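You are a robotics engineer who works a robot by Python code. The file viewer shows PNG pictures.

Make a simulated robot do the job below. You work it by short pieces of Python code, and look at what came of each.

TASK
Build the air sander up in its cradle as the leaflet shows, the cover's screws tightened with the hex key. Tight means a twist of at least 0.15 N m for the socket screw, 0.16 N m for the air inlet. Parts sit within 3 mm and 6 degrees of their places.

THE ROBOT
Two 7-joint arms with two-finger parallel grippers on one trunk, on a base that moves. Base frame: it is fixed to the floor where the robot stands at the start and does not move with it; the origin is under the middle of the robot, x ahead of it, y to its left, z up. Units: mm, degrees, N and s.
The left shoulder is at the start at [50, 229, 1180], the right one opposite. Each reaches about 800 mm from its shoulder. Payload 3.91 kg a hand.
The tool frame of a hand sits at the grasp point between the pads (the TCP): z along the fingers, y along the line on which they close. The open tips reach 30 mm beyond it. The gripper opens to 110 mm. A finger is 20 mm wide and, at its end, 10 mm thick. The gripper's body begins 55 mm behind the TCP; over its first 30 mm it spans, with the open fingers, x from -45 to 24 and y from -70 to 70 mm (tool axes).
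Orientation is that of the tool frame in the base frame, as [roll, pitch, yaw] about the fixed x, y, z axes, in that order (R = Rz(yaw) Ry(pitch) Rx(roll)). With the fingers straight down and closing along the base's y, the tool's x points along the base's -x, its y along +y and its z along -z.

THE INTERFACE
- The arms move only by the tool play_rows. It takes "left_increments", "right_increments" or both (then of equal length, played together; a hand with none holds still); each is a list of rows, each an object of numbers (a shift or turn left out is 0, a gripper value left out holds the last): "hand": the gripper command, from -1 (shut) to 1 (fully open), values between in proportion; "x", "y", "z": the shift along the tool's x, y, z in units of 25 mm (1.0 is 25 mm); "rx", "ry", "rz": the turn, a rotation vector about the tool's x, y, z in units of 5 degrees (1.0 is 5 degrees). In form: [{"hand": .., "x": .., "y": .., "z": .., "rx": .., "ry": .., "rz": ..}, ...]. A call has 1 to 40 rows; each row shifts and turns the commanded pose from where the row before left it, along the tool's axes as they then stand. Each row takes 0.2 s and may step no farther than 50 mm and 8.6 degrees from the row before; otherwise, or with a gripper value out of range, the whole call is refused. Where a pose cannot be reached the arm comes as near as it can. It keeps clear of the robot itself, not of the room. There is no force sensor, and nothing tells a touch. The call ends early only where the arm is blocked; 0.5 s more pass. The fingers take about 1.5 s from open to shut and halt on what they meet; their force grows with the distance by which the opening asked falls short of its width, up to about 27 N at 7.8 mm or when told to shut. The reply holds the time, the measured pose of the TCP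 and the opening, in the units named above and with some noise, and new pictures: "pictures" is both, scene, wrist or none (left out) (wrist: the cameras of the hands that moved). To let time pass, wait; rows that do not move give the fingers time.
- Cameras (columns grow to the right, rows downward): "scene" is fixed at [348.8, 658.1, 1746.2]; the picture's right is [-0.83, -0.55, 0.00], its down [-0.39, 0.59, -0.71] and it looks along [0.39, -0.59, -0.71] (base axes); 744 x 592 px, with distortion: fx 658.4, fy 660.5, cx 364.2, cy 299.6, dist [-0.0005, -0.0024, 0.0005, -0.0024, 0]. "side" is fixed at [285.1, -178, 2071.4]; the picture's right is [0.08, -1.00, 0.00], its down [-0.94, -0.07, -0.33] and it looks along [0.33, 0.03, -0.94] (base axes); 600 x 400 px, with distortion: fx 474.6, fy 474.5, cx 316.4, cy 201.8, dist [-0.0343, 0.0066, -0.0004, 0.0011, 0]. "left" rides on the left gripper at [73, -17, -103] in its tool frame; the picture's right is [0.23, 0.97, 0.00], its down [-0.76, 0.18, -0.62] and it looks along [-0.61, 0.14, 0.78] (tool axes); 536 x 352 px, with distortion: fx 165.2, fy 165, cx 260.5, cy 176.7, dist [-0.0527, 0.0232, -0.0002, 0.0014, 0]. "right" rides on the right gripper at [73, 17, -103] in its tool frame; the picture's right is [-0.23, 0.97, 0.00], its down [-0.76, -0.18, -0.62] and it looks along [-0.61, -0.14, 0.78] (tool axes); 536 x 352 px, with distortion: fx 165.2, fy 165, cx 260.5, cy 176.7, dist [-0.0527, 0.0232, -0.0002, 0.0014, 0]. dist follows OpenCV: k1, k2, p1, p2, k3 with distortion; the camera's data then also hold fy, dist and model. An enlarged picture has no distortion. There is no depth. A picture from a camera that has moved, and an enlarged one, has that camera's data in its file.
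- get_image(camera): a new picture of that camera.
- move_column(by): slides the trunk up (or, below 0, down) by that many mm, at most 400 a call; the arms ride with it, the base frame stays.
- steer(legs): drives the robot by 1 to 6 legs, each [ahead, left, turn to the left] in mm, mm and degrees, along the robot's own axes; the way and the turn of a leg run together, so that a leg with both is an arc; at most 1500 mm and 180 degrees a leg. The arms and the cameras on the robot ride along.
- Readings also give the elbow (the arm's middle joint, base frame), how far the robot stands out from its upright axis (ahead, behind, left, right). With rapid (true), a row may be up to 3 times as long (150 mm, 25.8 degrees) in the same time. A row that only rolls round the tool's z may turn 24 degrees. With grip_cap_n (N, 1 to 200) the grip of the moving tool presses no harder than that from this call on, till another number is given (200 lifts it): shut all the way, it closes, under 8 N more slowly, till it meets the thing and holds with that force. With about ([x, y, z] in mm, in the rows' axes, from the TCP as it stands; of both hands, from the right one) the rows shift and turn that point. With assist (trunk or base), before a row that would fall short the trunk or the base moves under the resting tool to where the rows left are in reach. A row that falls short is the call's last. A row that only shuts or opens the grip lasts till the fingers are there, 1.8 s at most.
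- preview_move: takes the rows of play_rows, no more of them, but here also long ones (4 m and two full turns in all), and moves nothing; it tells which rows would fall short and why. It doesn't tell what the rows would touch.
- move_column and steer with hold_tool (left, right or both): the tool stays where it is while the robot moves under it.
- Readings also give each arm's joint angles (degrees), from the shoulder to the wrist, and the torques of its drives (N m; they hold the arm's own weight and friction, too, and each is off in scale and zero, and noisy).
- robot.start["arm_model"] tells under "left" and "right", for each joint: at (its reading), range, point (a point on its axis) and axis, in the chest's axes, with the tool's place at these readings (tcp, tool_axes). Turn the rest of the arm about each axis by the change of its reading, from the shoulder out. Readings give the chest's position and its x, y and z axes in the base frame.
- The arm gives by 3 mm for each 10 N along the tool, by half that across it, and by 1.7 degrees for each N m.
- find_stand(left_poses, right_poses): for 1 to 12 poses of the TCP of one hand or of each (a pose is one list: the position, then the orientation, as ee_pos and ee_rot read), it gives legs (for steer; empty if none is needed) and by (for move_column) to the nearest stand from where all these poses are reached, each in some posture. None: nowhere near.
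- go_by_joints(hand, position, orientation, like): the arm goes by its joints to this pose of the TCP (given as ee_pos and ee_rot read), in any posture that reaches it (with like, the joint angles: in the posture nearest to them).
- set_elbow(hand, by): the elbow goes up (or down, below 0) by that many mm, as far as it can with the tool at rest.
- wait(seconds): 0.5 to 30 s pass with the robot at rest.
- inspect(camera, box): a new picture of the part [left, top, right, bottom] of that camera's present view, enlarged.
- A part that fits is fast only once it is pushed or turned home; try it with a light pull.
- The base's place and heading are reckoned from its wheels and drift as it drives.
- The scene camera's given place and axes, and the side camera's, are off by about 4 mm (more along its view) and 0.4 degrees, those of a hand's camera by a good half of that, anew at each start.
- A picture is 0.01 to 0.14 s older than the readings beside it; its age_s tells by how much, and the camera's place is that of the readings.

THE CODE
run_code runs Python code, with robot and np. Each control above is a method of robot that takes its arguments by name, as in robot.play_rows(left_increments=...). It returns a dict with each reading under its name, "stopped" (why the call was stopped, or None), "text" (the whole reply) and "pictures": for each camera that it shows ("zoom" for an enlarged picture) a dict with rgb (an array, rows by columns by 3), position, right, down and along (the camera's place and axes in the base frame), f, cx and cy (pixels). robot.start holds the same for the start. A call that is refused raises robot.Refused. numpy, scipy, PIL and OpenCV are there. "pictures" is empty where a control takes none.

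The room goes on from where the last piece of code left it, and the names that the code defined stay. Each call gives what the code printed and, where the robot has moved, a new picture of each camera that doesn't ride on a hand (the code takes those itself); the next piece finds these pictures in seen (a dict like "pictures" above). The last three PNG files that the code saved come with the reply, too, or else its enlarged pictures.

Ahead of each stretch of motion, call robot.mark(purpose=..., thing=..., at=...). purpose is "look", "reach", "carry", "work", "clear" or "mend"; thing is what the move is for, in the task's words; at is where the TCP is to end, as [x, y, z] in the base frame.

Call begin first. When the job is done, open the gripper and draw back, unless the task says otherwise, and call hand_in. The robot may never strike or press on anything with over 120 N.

Request:
begin()

```text
The code runs in /workdir/runs/start0.
time: 0.0
left_ee_pos: [274.1, 369.9, 1123.2]
left_ee_rot: [-180.0, 0.0, -179.9]
left_width: 109.8
left_joint angles: [28.3, 112.8, -9.7, 129.6, 118.3, -92.2, 32.5]
left_joint torques: [2.61, 7.37, 3.74, -2.27, 0.05, -0.02, 0.07]
left_elbow: [10.5, 515.2, 1293.1]
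right_ee_pos: [365.1, -202.6, 1182.5]
right_ee_rot: [-179.9, 0.0, 179.9]
right_width: 109.9
right_joint angles: [103.4, 48.8, -67.9, 113.2, -67.4, 115.2, -108.8]
right_joint torques: [12.1, -2.82, 3.8, -2.71, 0.13, 0.28, -0.14]
right_elbow: [260.4, -451.0, 1238.1]
trunk travel left (down, up): [-400.0, 103.0]
robot x, y, heading: [0.5, -3.4, -0.2]
stands out: [409.0, 295.0, 589.0, 518.0]
chest position: [0.5, -0.4, 1179.2]
chest axes: [[1.0, 0.0, 0.0], [0.0, 1.0, 0.0], [0.0, 0.0, 1.0]]
at 0 s; pictures: scene, side
```

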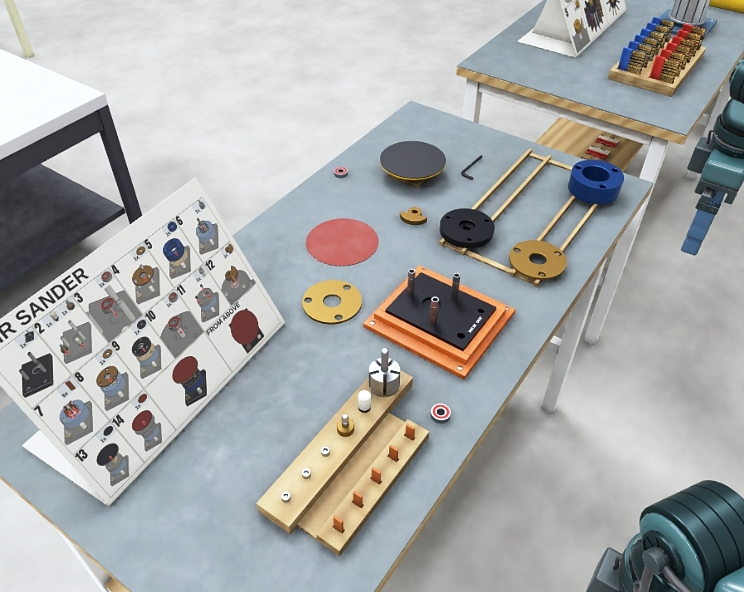

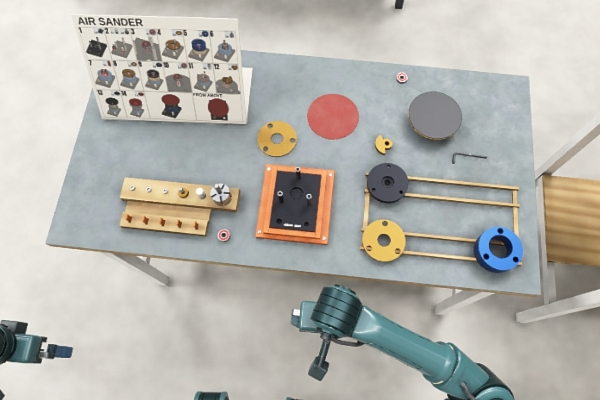

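```python
print(robot.start.keys())
print(robot.start['arm_model'])
r=robot.inspect(camera='side',box=[70,10,250,130])
print(r['text'])
r=robot.inspect(camera='scene',box=[0,170,290,510])
print(r['text'])
print({k:v for k,v in r['pictures']['zoom'].items() if k!='rgb'}, r['pictures']['zoom']['rgb'].shape)
```

```text
dict_keys(['stopped', 'text', 'time', 'left_ee_pos', 'left_ee_rot', 'left_width', 'left_joint angles', 'left_joint torques', 'left_elbow', 'right_ee_pos', 'right_ee_rot', 'right_width', 'right_joint angles', 'right_joint torques', 'right_elbow', 'trunk travel left (down, up)', 'robot x, y, heading', 'stands out', 'chest position', 'chest axes', 'pictures', 'arm_model'])
{'left': {'at': [28.34, 112.84, -9.69, 129.6, 118.35, -92.15, 32.52], 'range': [[-66.0, 170.0], [-23.0, 147.0], [-147.0, 147.0], [2.0, 144.0], [-164.0, 164.0], [-115.0, 115.0], [-172.0, 172.0]], 'point': [[50.0, 164.6, 0.0], [50.0, 229.0, 0.0], [32.9, 314.7, 31.8], [11.7, 516.0, 112.5], [101.8, 479.5, 125.6], [273.7, 369.9, 133.3], [273.7, 369.9, 78.3]], 'axis': [[0.0, -1.0, 0.0], [0.8802, 0.0, 0.4746], [0.1842, -0.9216, -0.3416], [0.2831, 0.3826, -0.8795], [-0.8426, 0.5372, -0.0376], [-0.5376, -0.8432, 0.0], [0.0, 0.0, 1.0]], 'slides': [False, False, False, False, False, False, False], 'tcp': [273.7, 369.9, -56.7], 'tool_axes': [[-1.0, 0.0, 0.0], [0.0, 1.0, 0.0], [0.0, 0.0, -1.0]]}, 'right': {'at': [103.38, 48.84, -67.87, 113.19, -67.38, 115.16, -108.78], 'range': [[-66.0, 170.0], [-23.0, 147.0], [-147.0, 147.0], [2.0, 144.0], [-164.0, 164.0], [-115.0, 115.0], [-172.0, 172.0]], 'point': [[50.0, -164.6, 0.0], [50.0, -229.0, 0.0], [109.5, -299.0, 14.2], [260.3, -450.2, 57.8], [304.7, -377.0, 105.6], [364.1, -202.2, 192.3], [364.1, -202.2, 137.3]], 'axis': [[0.0, -1.0, 0.0], [0.2315, 0.0, -0.9728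], [0.6403, -0.7529, 0.1523], [-0.4903, -0.2479, 0.8355], [0.2913, 0.8569, 0.4252], [-0.9468, 0.3218, 0.0001], [-0.0001, 0.0001, -1.0]], 'slides': [False, False, False, False, False, False, False], 'tcp': [364.1, -202.1, 2.3], 'tool_axes': [[-1.0, -0.0001, 0.0001], [-0.0001, 1.0, 0.0001], [-0.0001, 0.0001, -1.0]]}}
3.23 times; it has an f, cx and cy of its own
1.74 times; it has an f, cx and cy of its own
{'position': array([ 348.8,  658.1, 1746.2]), 'right': array([-0.832 , -0.5547,  0.    ]), 'down': array([-0.3925,  0.5887, -0.7067]), 'along': array([ 0.392 , -0.588 , -0.7075]), 'f': 1147.0, 'cx': 668.7, 'cy': 224.9, 'age_s': 0.114} (590, 744, 3)
at 0 s; pictures: 002_zoom.png, 003_zoom.png
```

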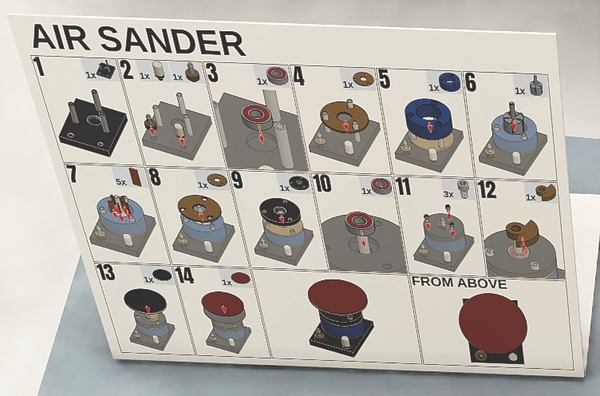

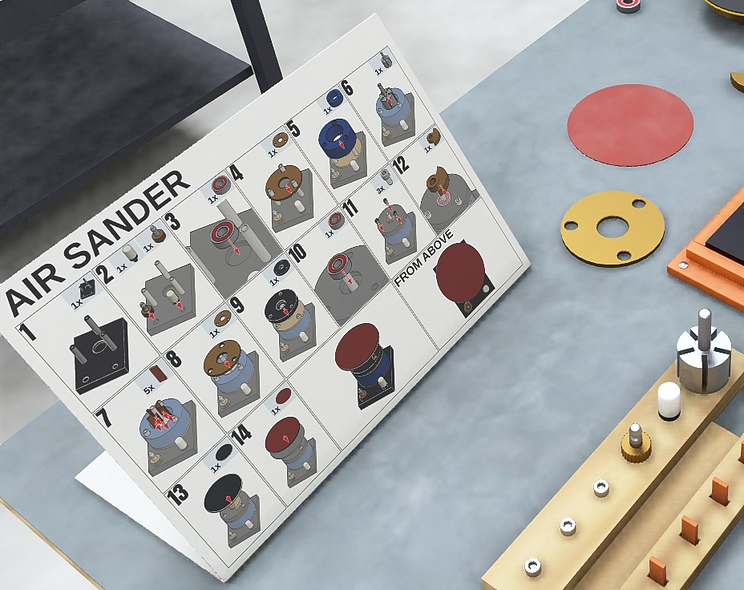

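```python
from PIL import Image
import cv2
def zoom(cam,box,name=None):
    r=robot.inspect(camera=cam,box=box)
    p=r['pictures']['zoom']
    if name: Image.fromarray(p['rgb']).save(name)
    return p
def up(p,s=1.6):
    return cv2.resize(p['rgb'],None,fx=s,fy=s,interpolation=cv2.INTER_CUBIC)
a=zoom('side',[75,22,165,82]); Image.fromarray(up(a,2)).save('a.png')
a=zoom('side',[155,22,245,82]); Image.fromarray(up(a,2)).save('b.png')
a=zoom('side',[85,58,175,118]); Image.fromarray(up(a,2)).save('c.png')
```

```text
at 0 s; pictures: a.png, b.png, c.png
```

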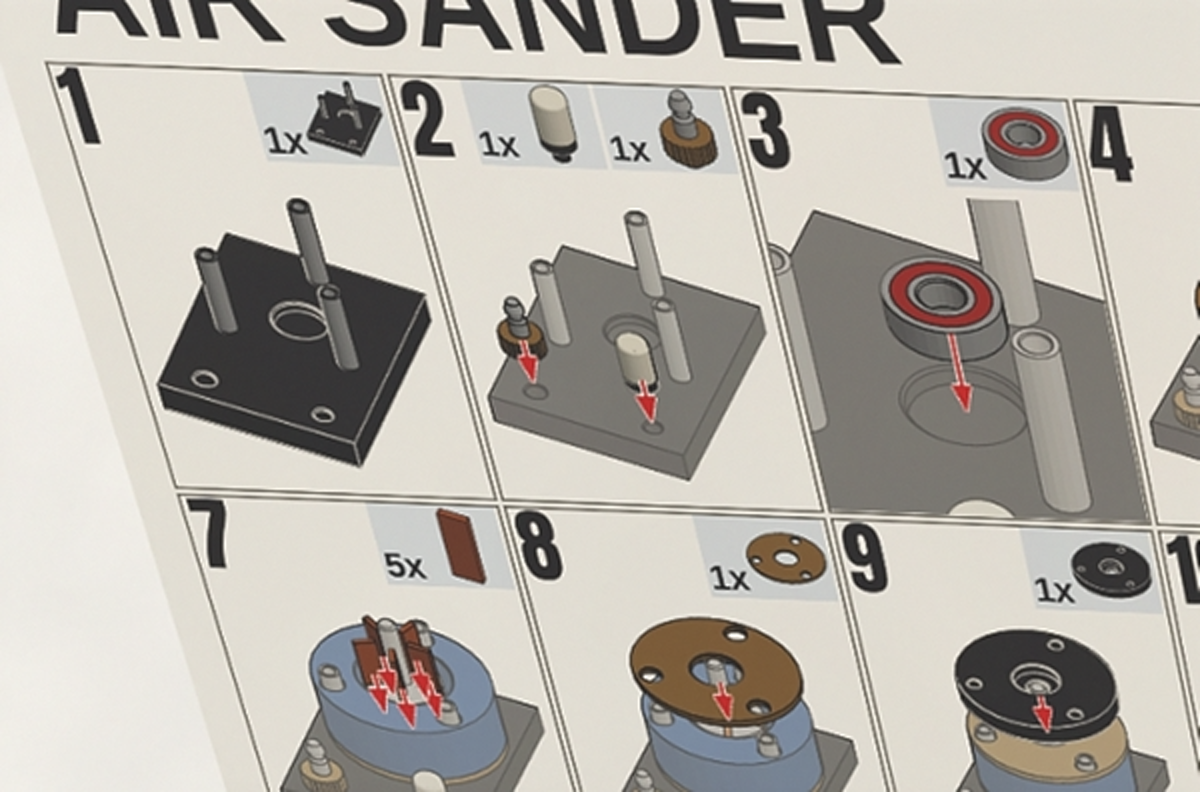

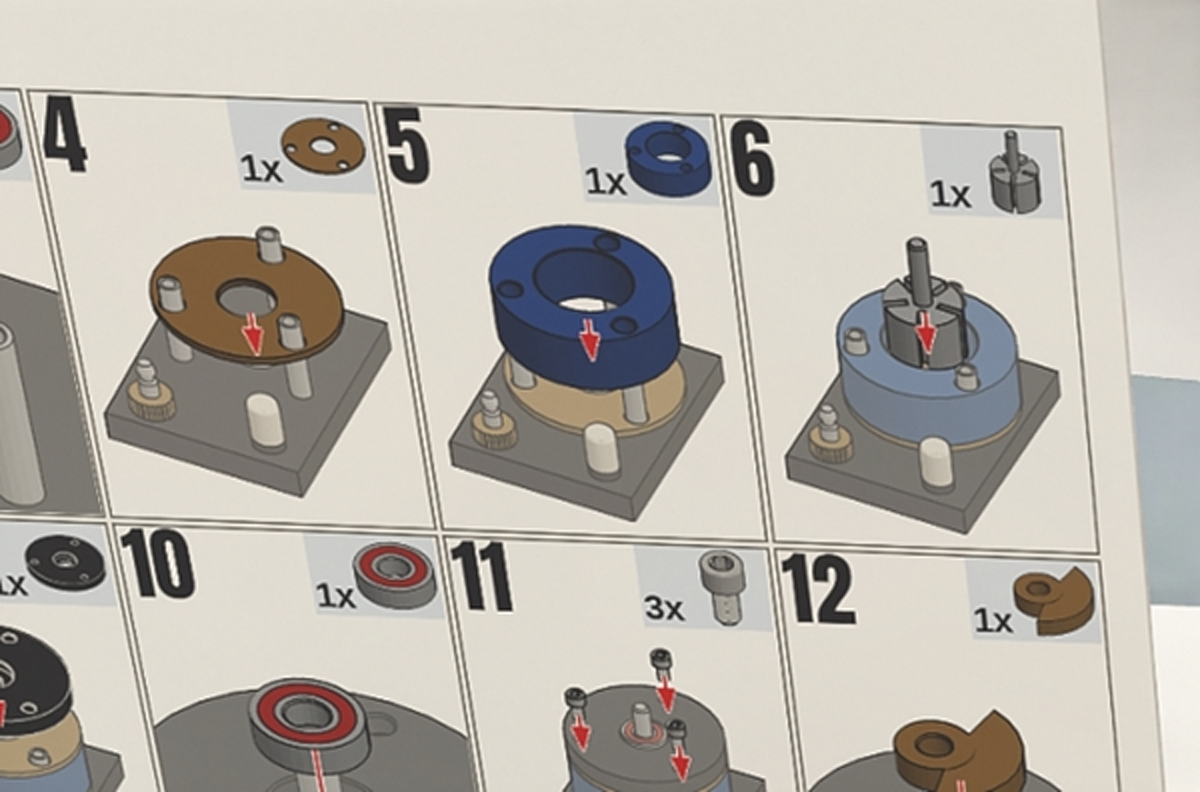

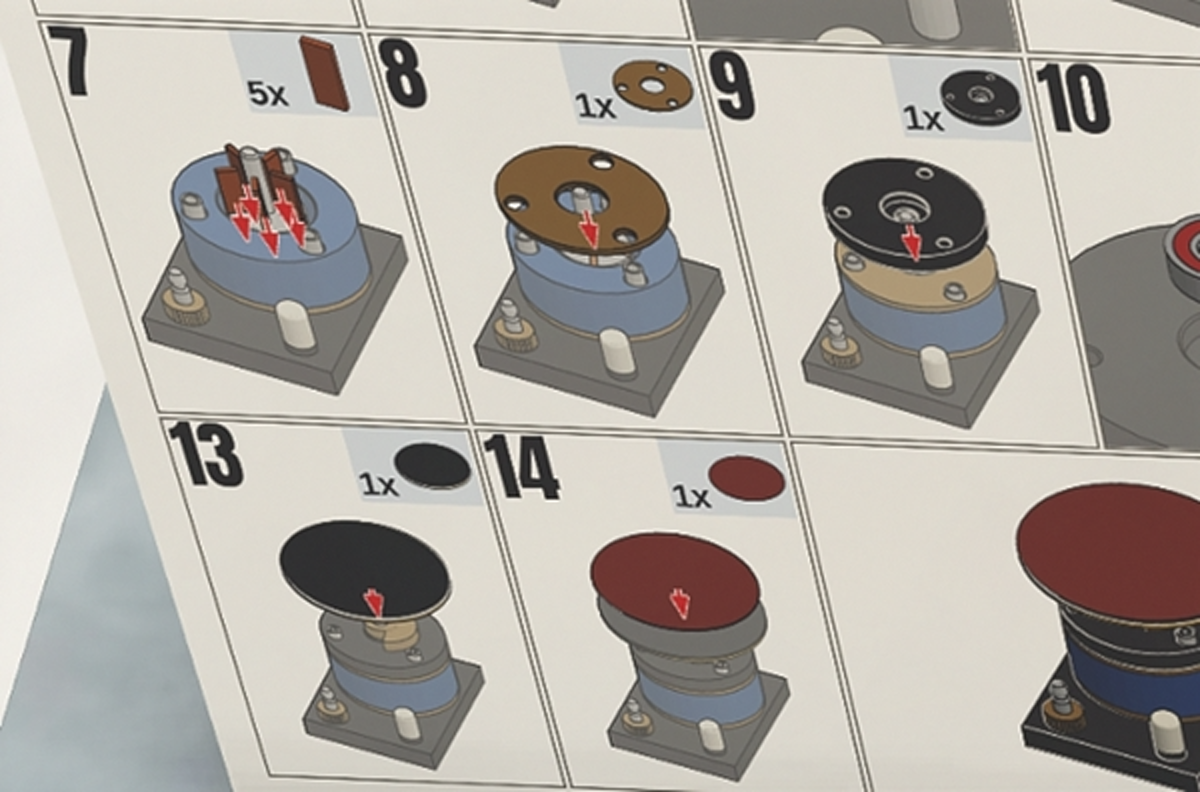

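```python
a=zoom('scene',[10,310,110,410]); Image.fromarray(up(a,1.6)).save('a.png')
a=zoom('scene',[80,240,180,340]); Image.fromarray(up(a,1.6)).save('b.png')
a=zoom('scene',[150,195,250,295]); Image.fromarray(up(a,1.6)).save('c.png')
```

```text
at 0 s; pictures: a.png, b.png, c.png
```

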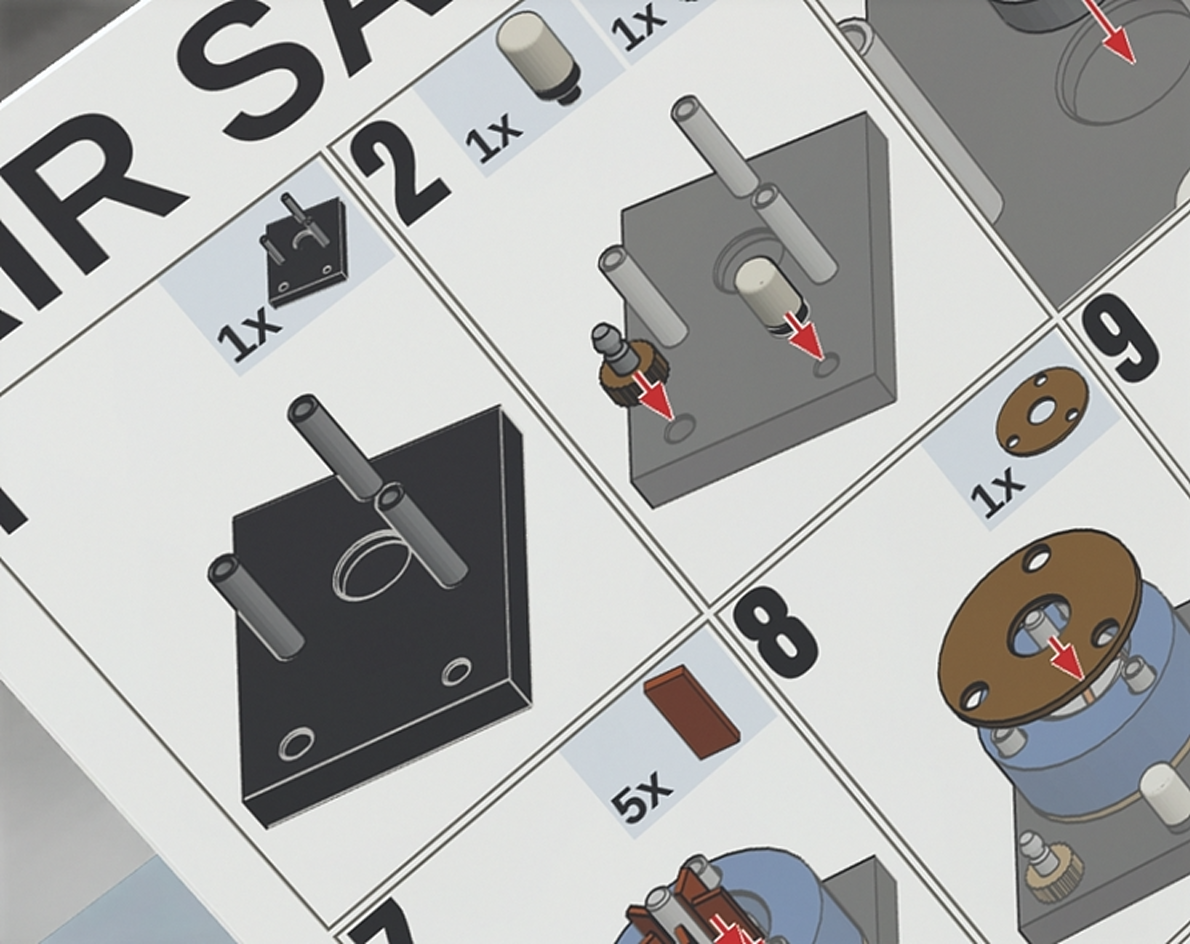

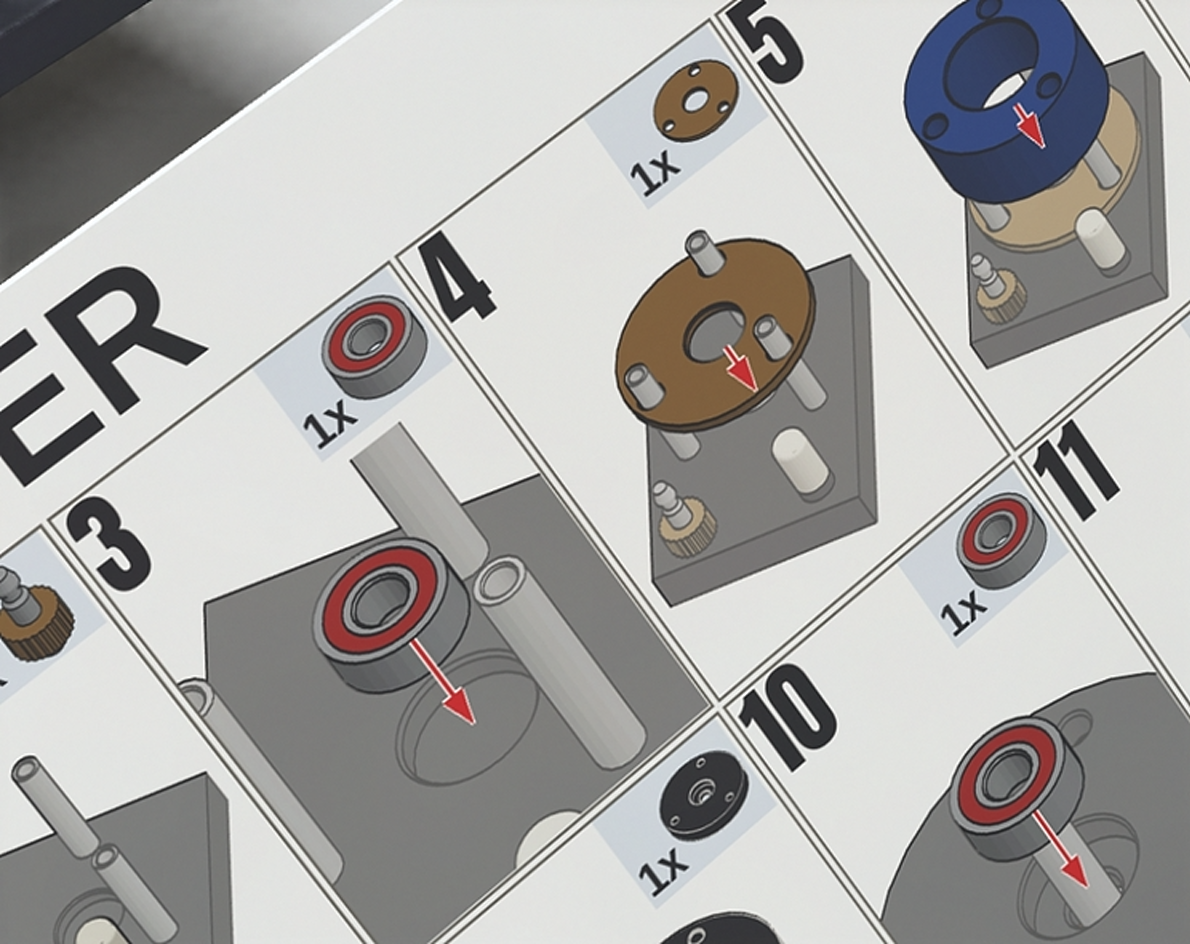

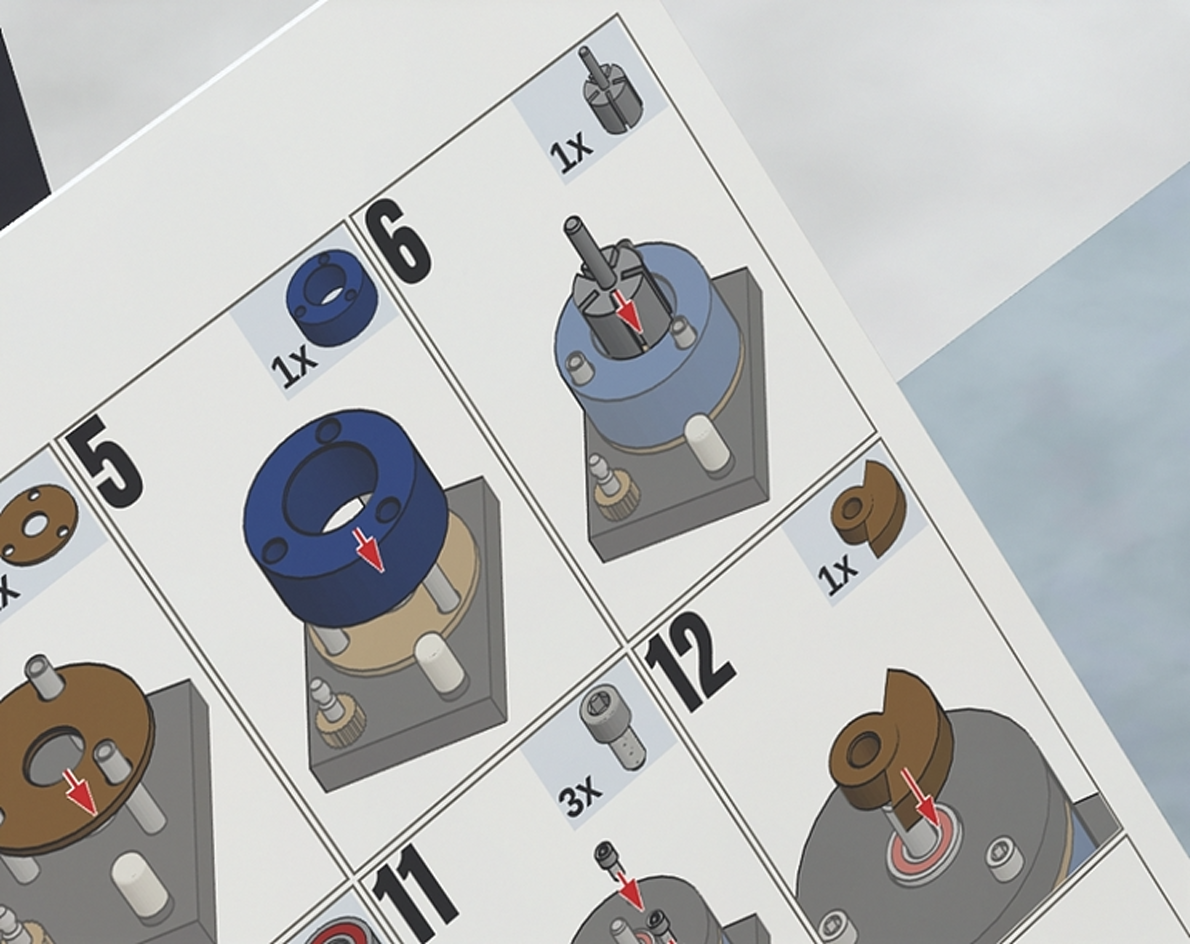

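```python
a=zoom('scene',[40,350,140,450]); Image.fromarray(up(a,1.6)).save('a.png')
a=zoom('scene',[115,285,215,385]); Image.fromarray(up(a,1.6)).save('b.png')
a=zoom('scene',[180,255,280,355]); Image.fromarray(up(a,1.6)).save('c.png')
```

```text
at 0 s; pictures: a.png, b.png, c.png
```

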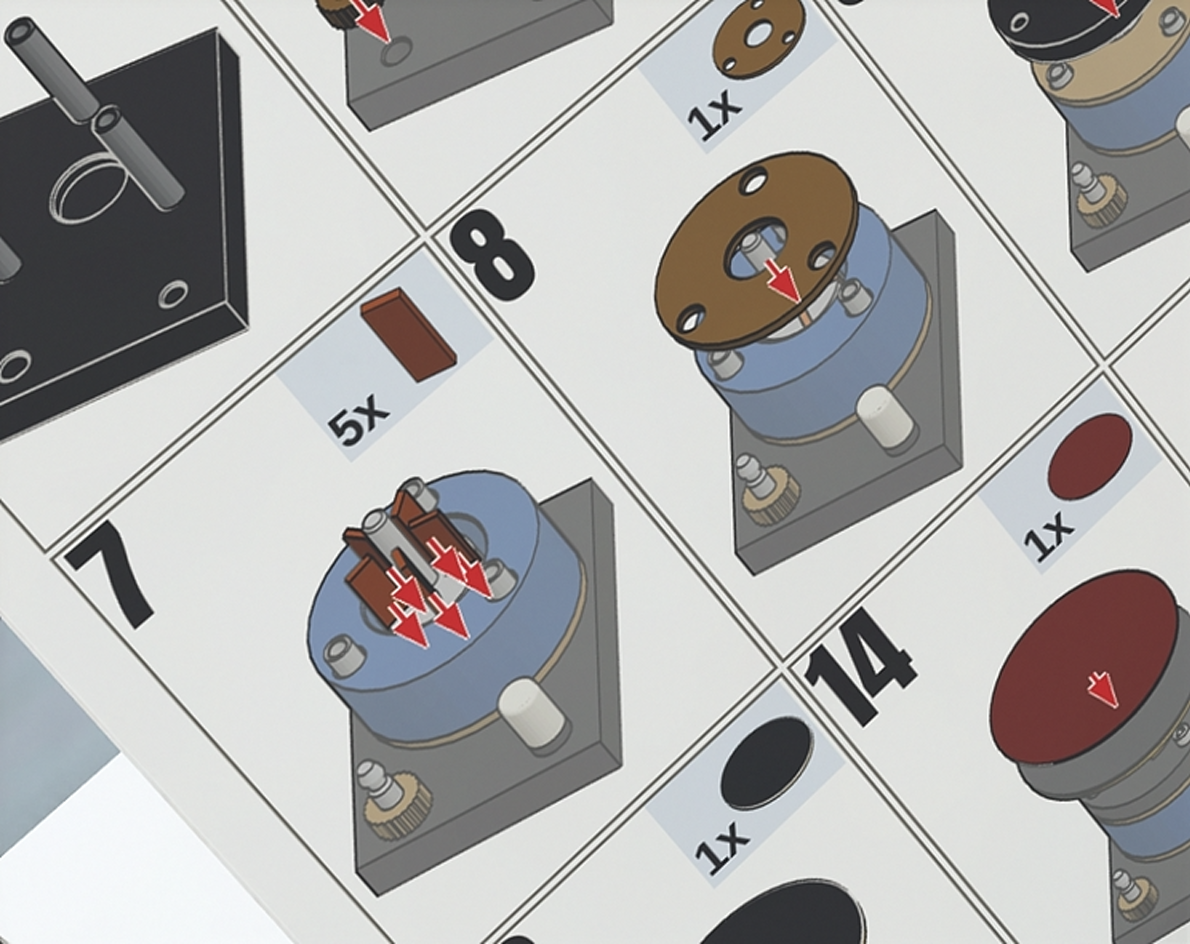

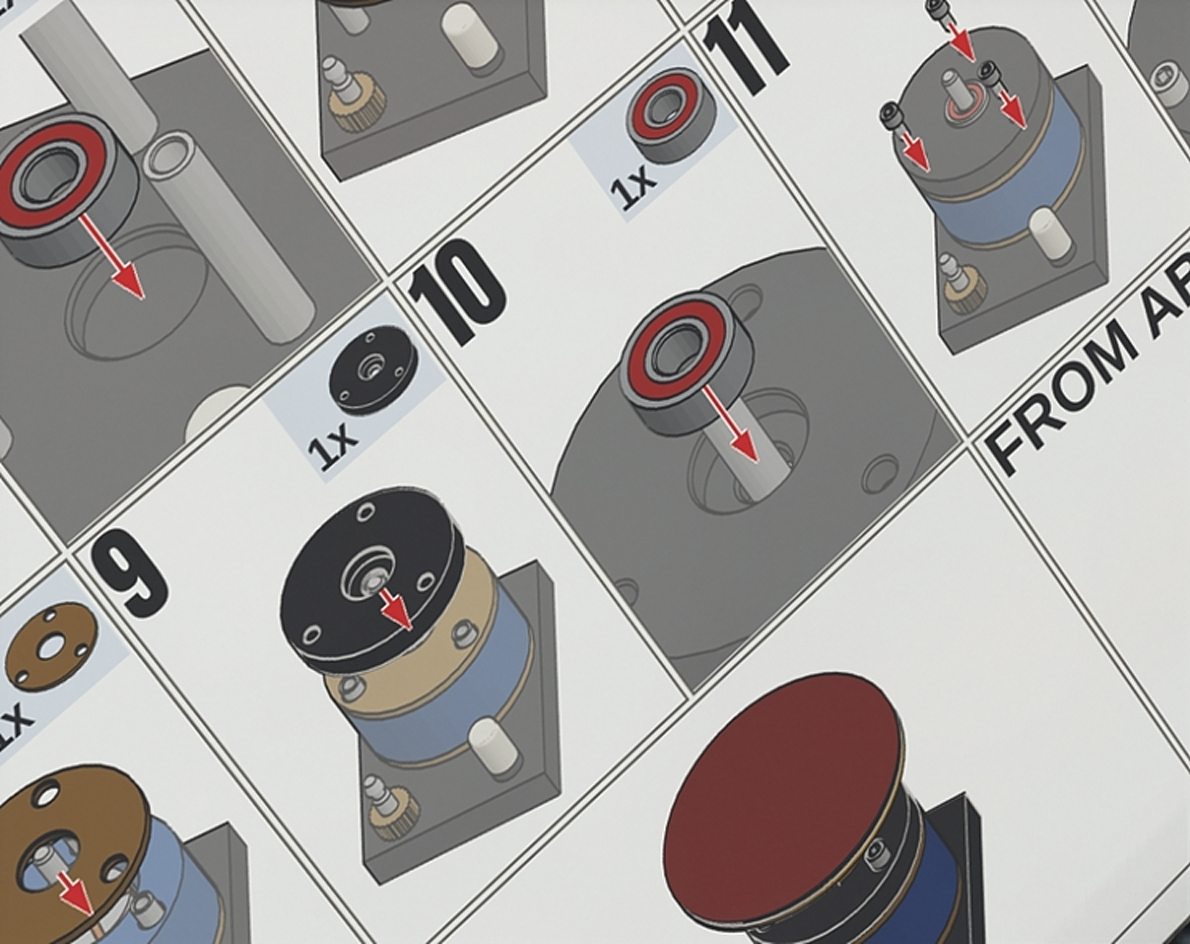

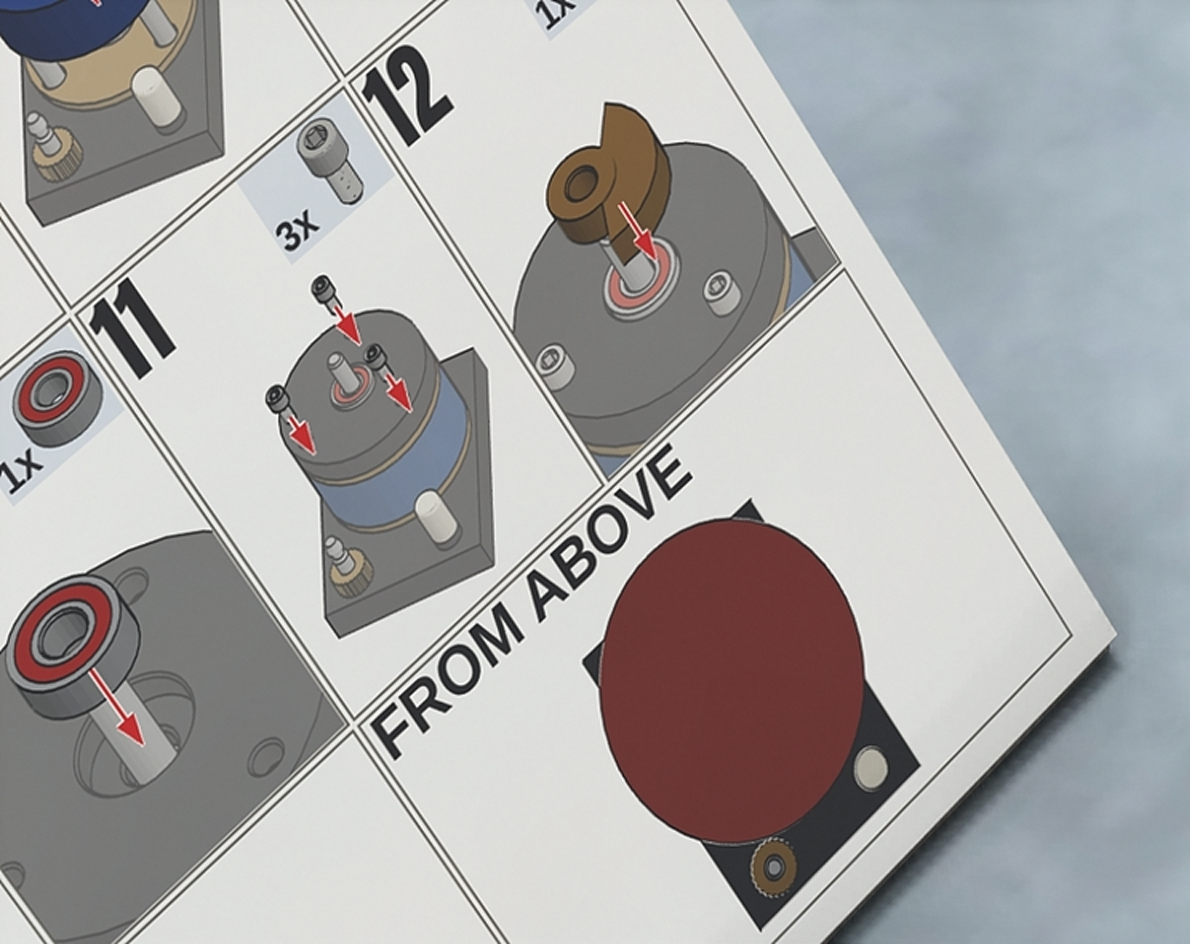

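```python
a=zoom('side',[115,165,245,250]); Image.fromarray(up(a,2)).save('a.png')
a=zoom('side',[240,160,360,250]); Image.fromarray(up(a,2)).save('b.png')
a=zoom('side',[350,145,530,280]); Image.fromarray(up(a,2)).save('c.png')
```

```text
at 0 s; pictures: a.png, b.png, c.png
```

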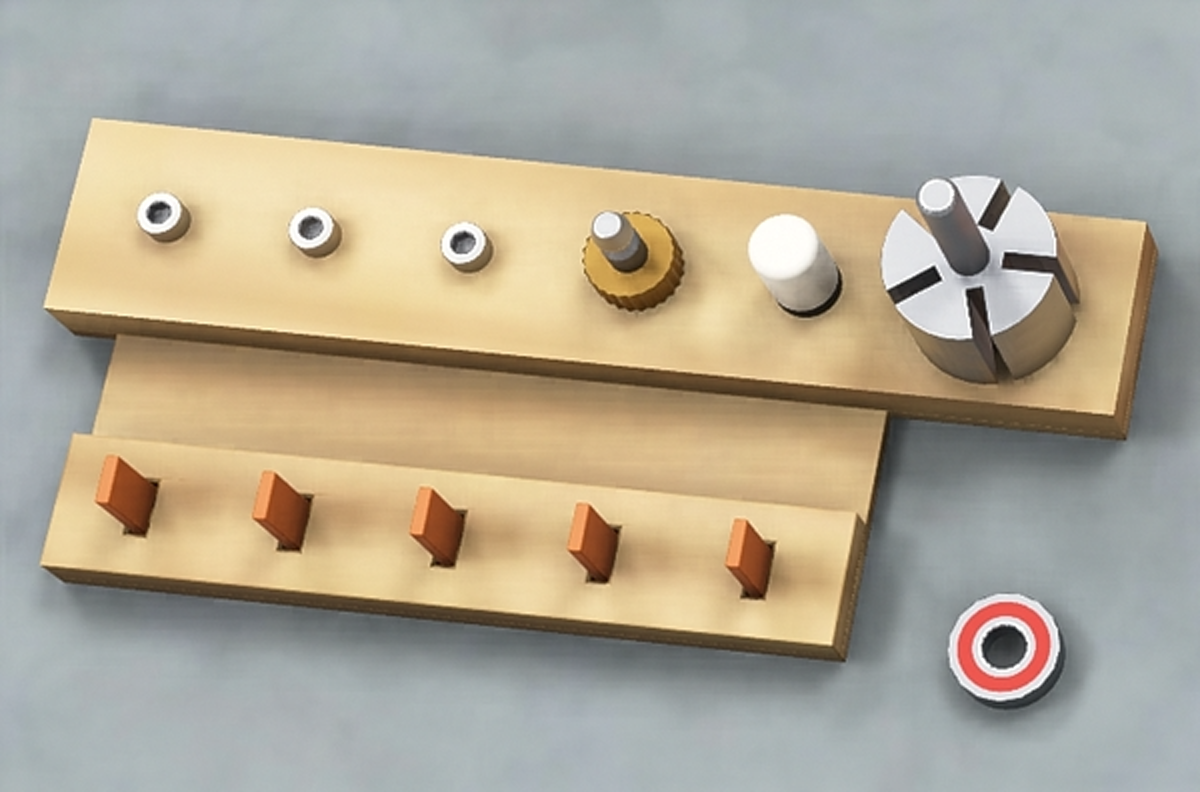

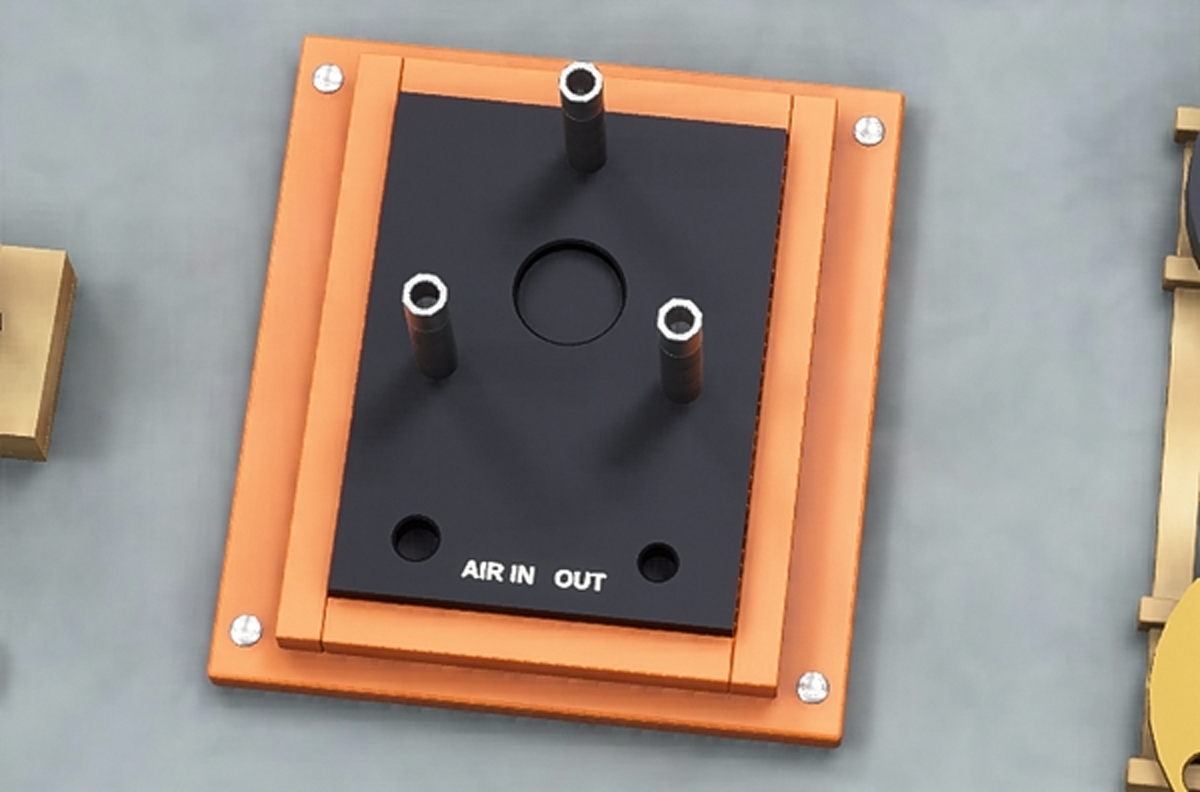

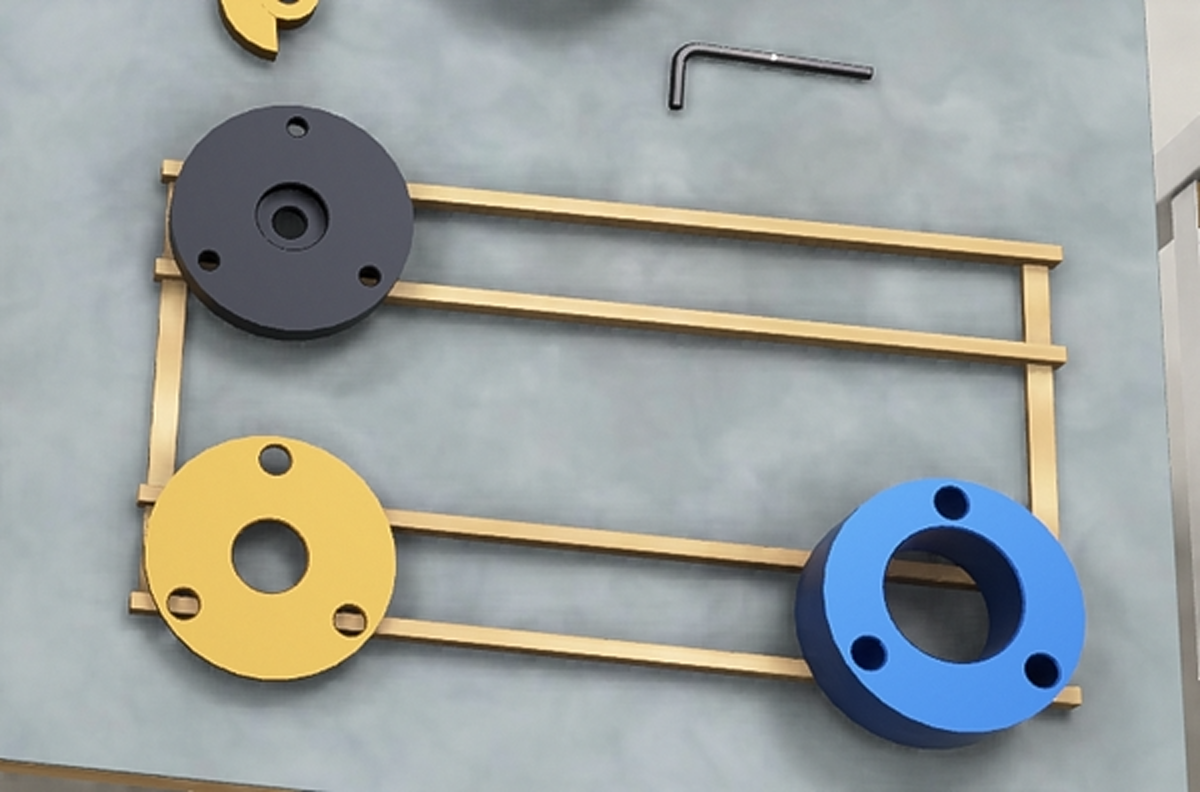

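```python
a=zoom('scene',[355,255,525,390]); Image.fromarray(up(a,1.6)).save('a.png')
a=zoom('scene',[315,340,465,460]); Image.fromarray(up(a,1.6)).save('b.png')
a=zoom('scene',[250,420,440,570]); Image.fromarray(up(a,1.6)).save('c.png')
```

```text
at 0 s; pictures: a.png, b.png, c.png
```

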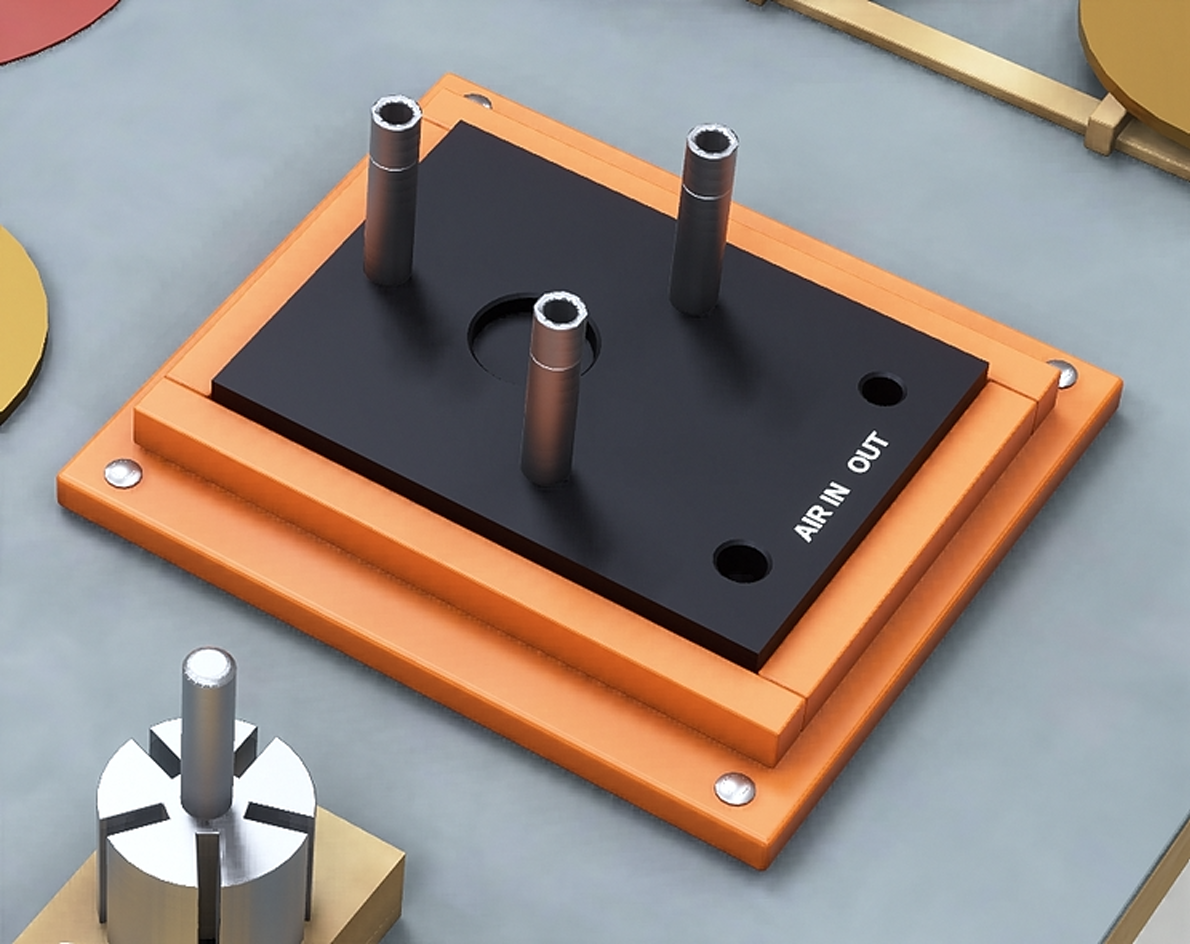

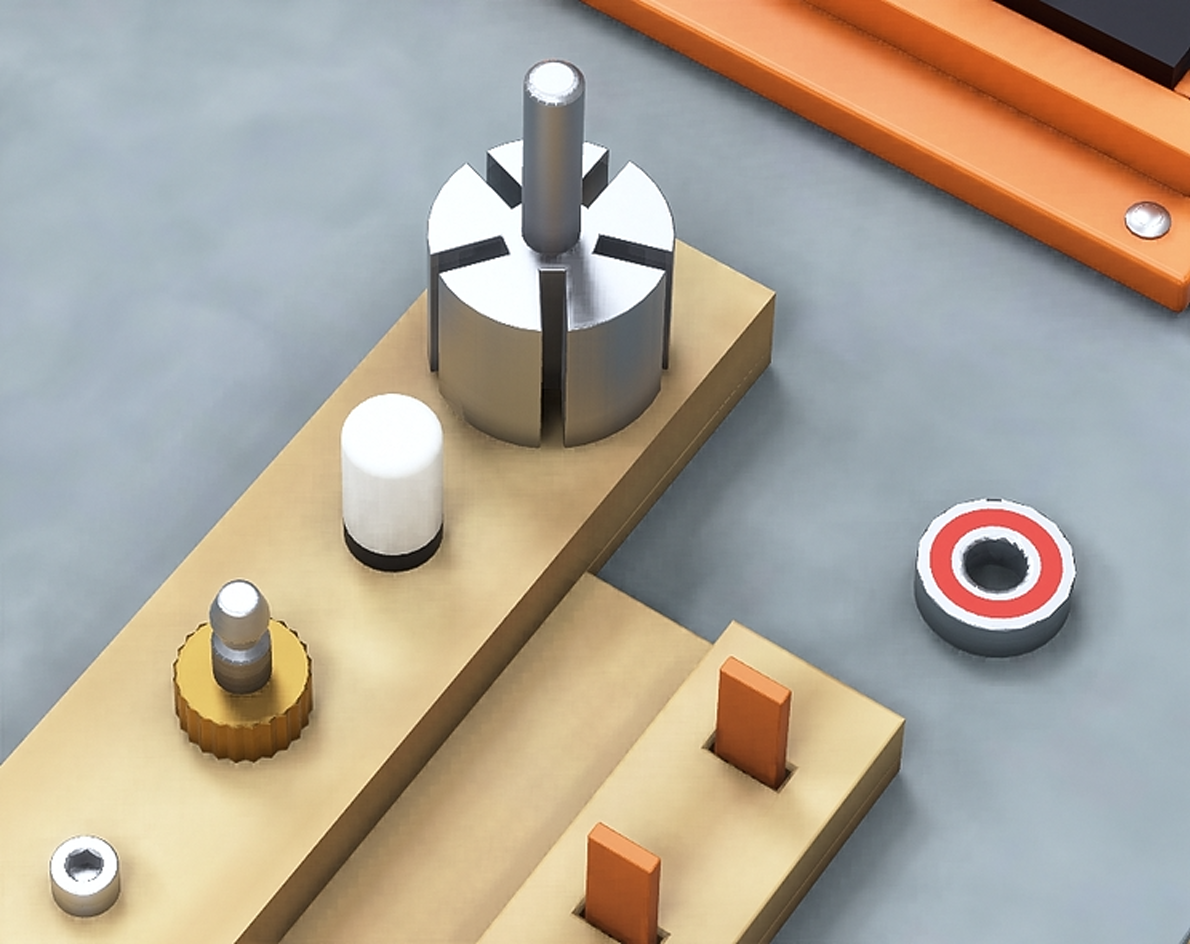

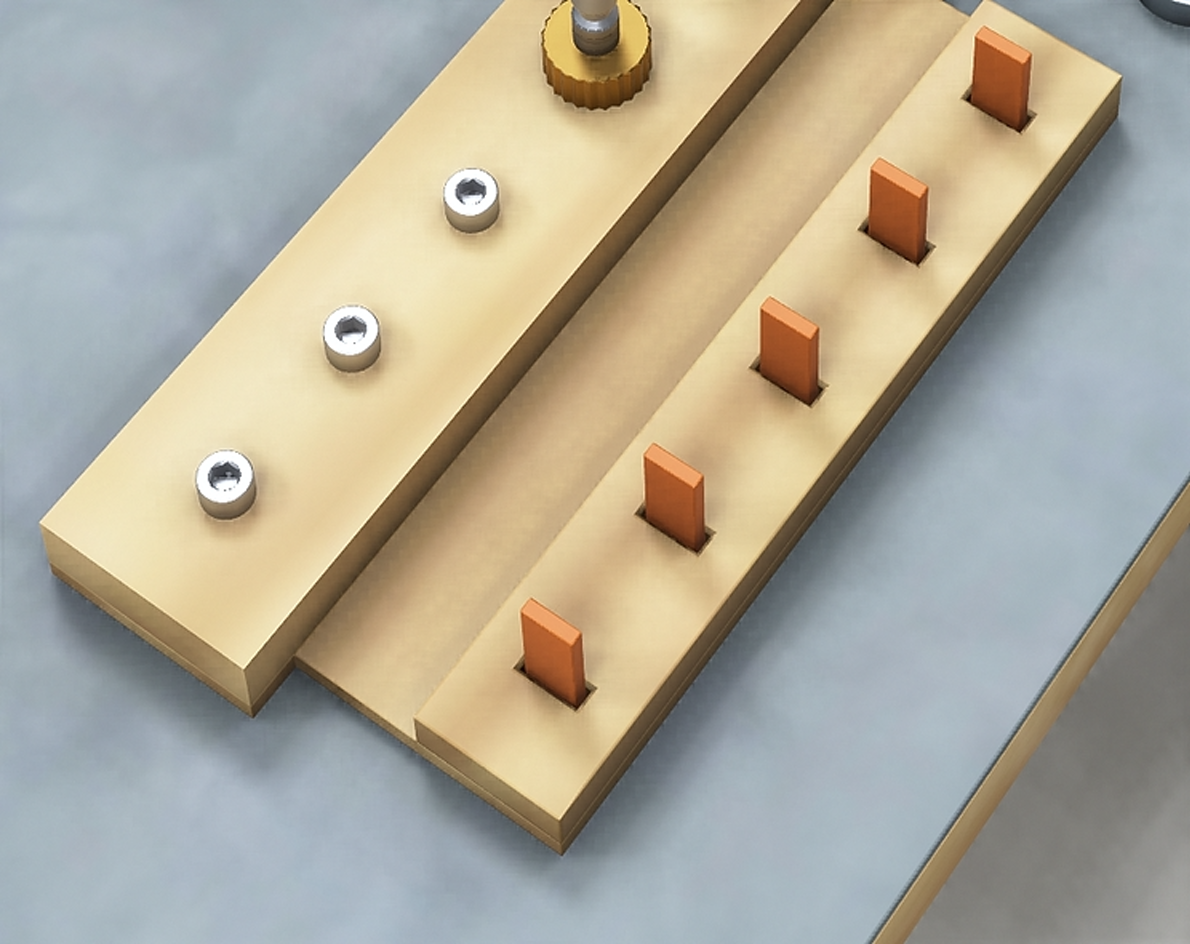

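```python
a=zoom('scene',[325,120,490,240]); Image.fromarray(up(a,1.6)).save('a.png')
a=zoom('scene',[430,140,630,300]); Image.fromarray(up(a,1.6)).save('b.png')
a=zoom('scene',[285,200,440,330]); Image.fromarray(up(a,1.6)).save('c.png')
```

```text
at 0 s; pictures: a.png, b.png, c.png
```

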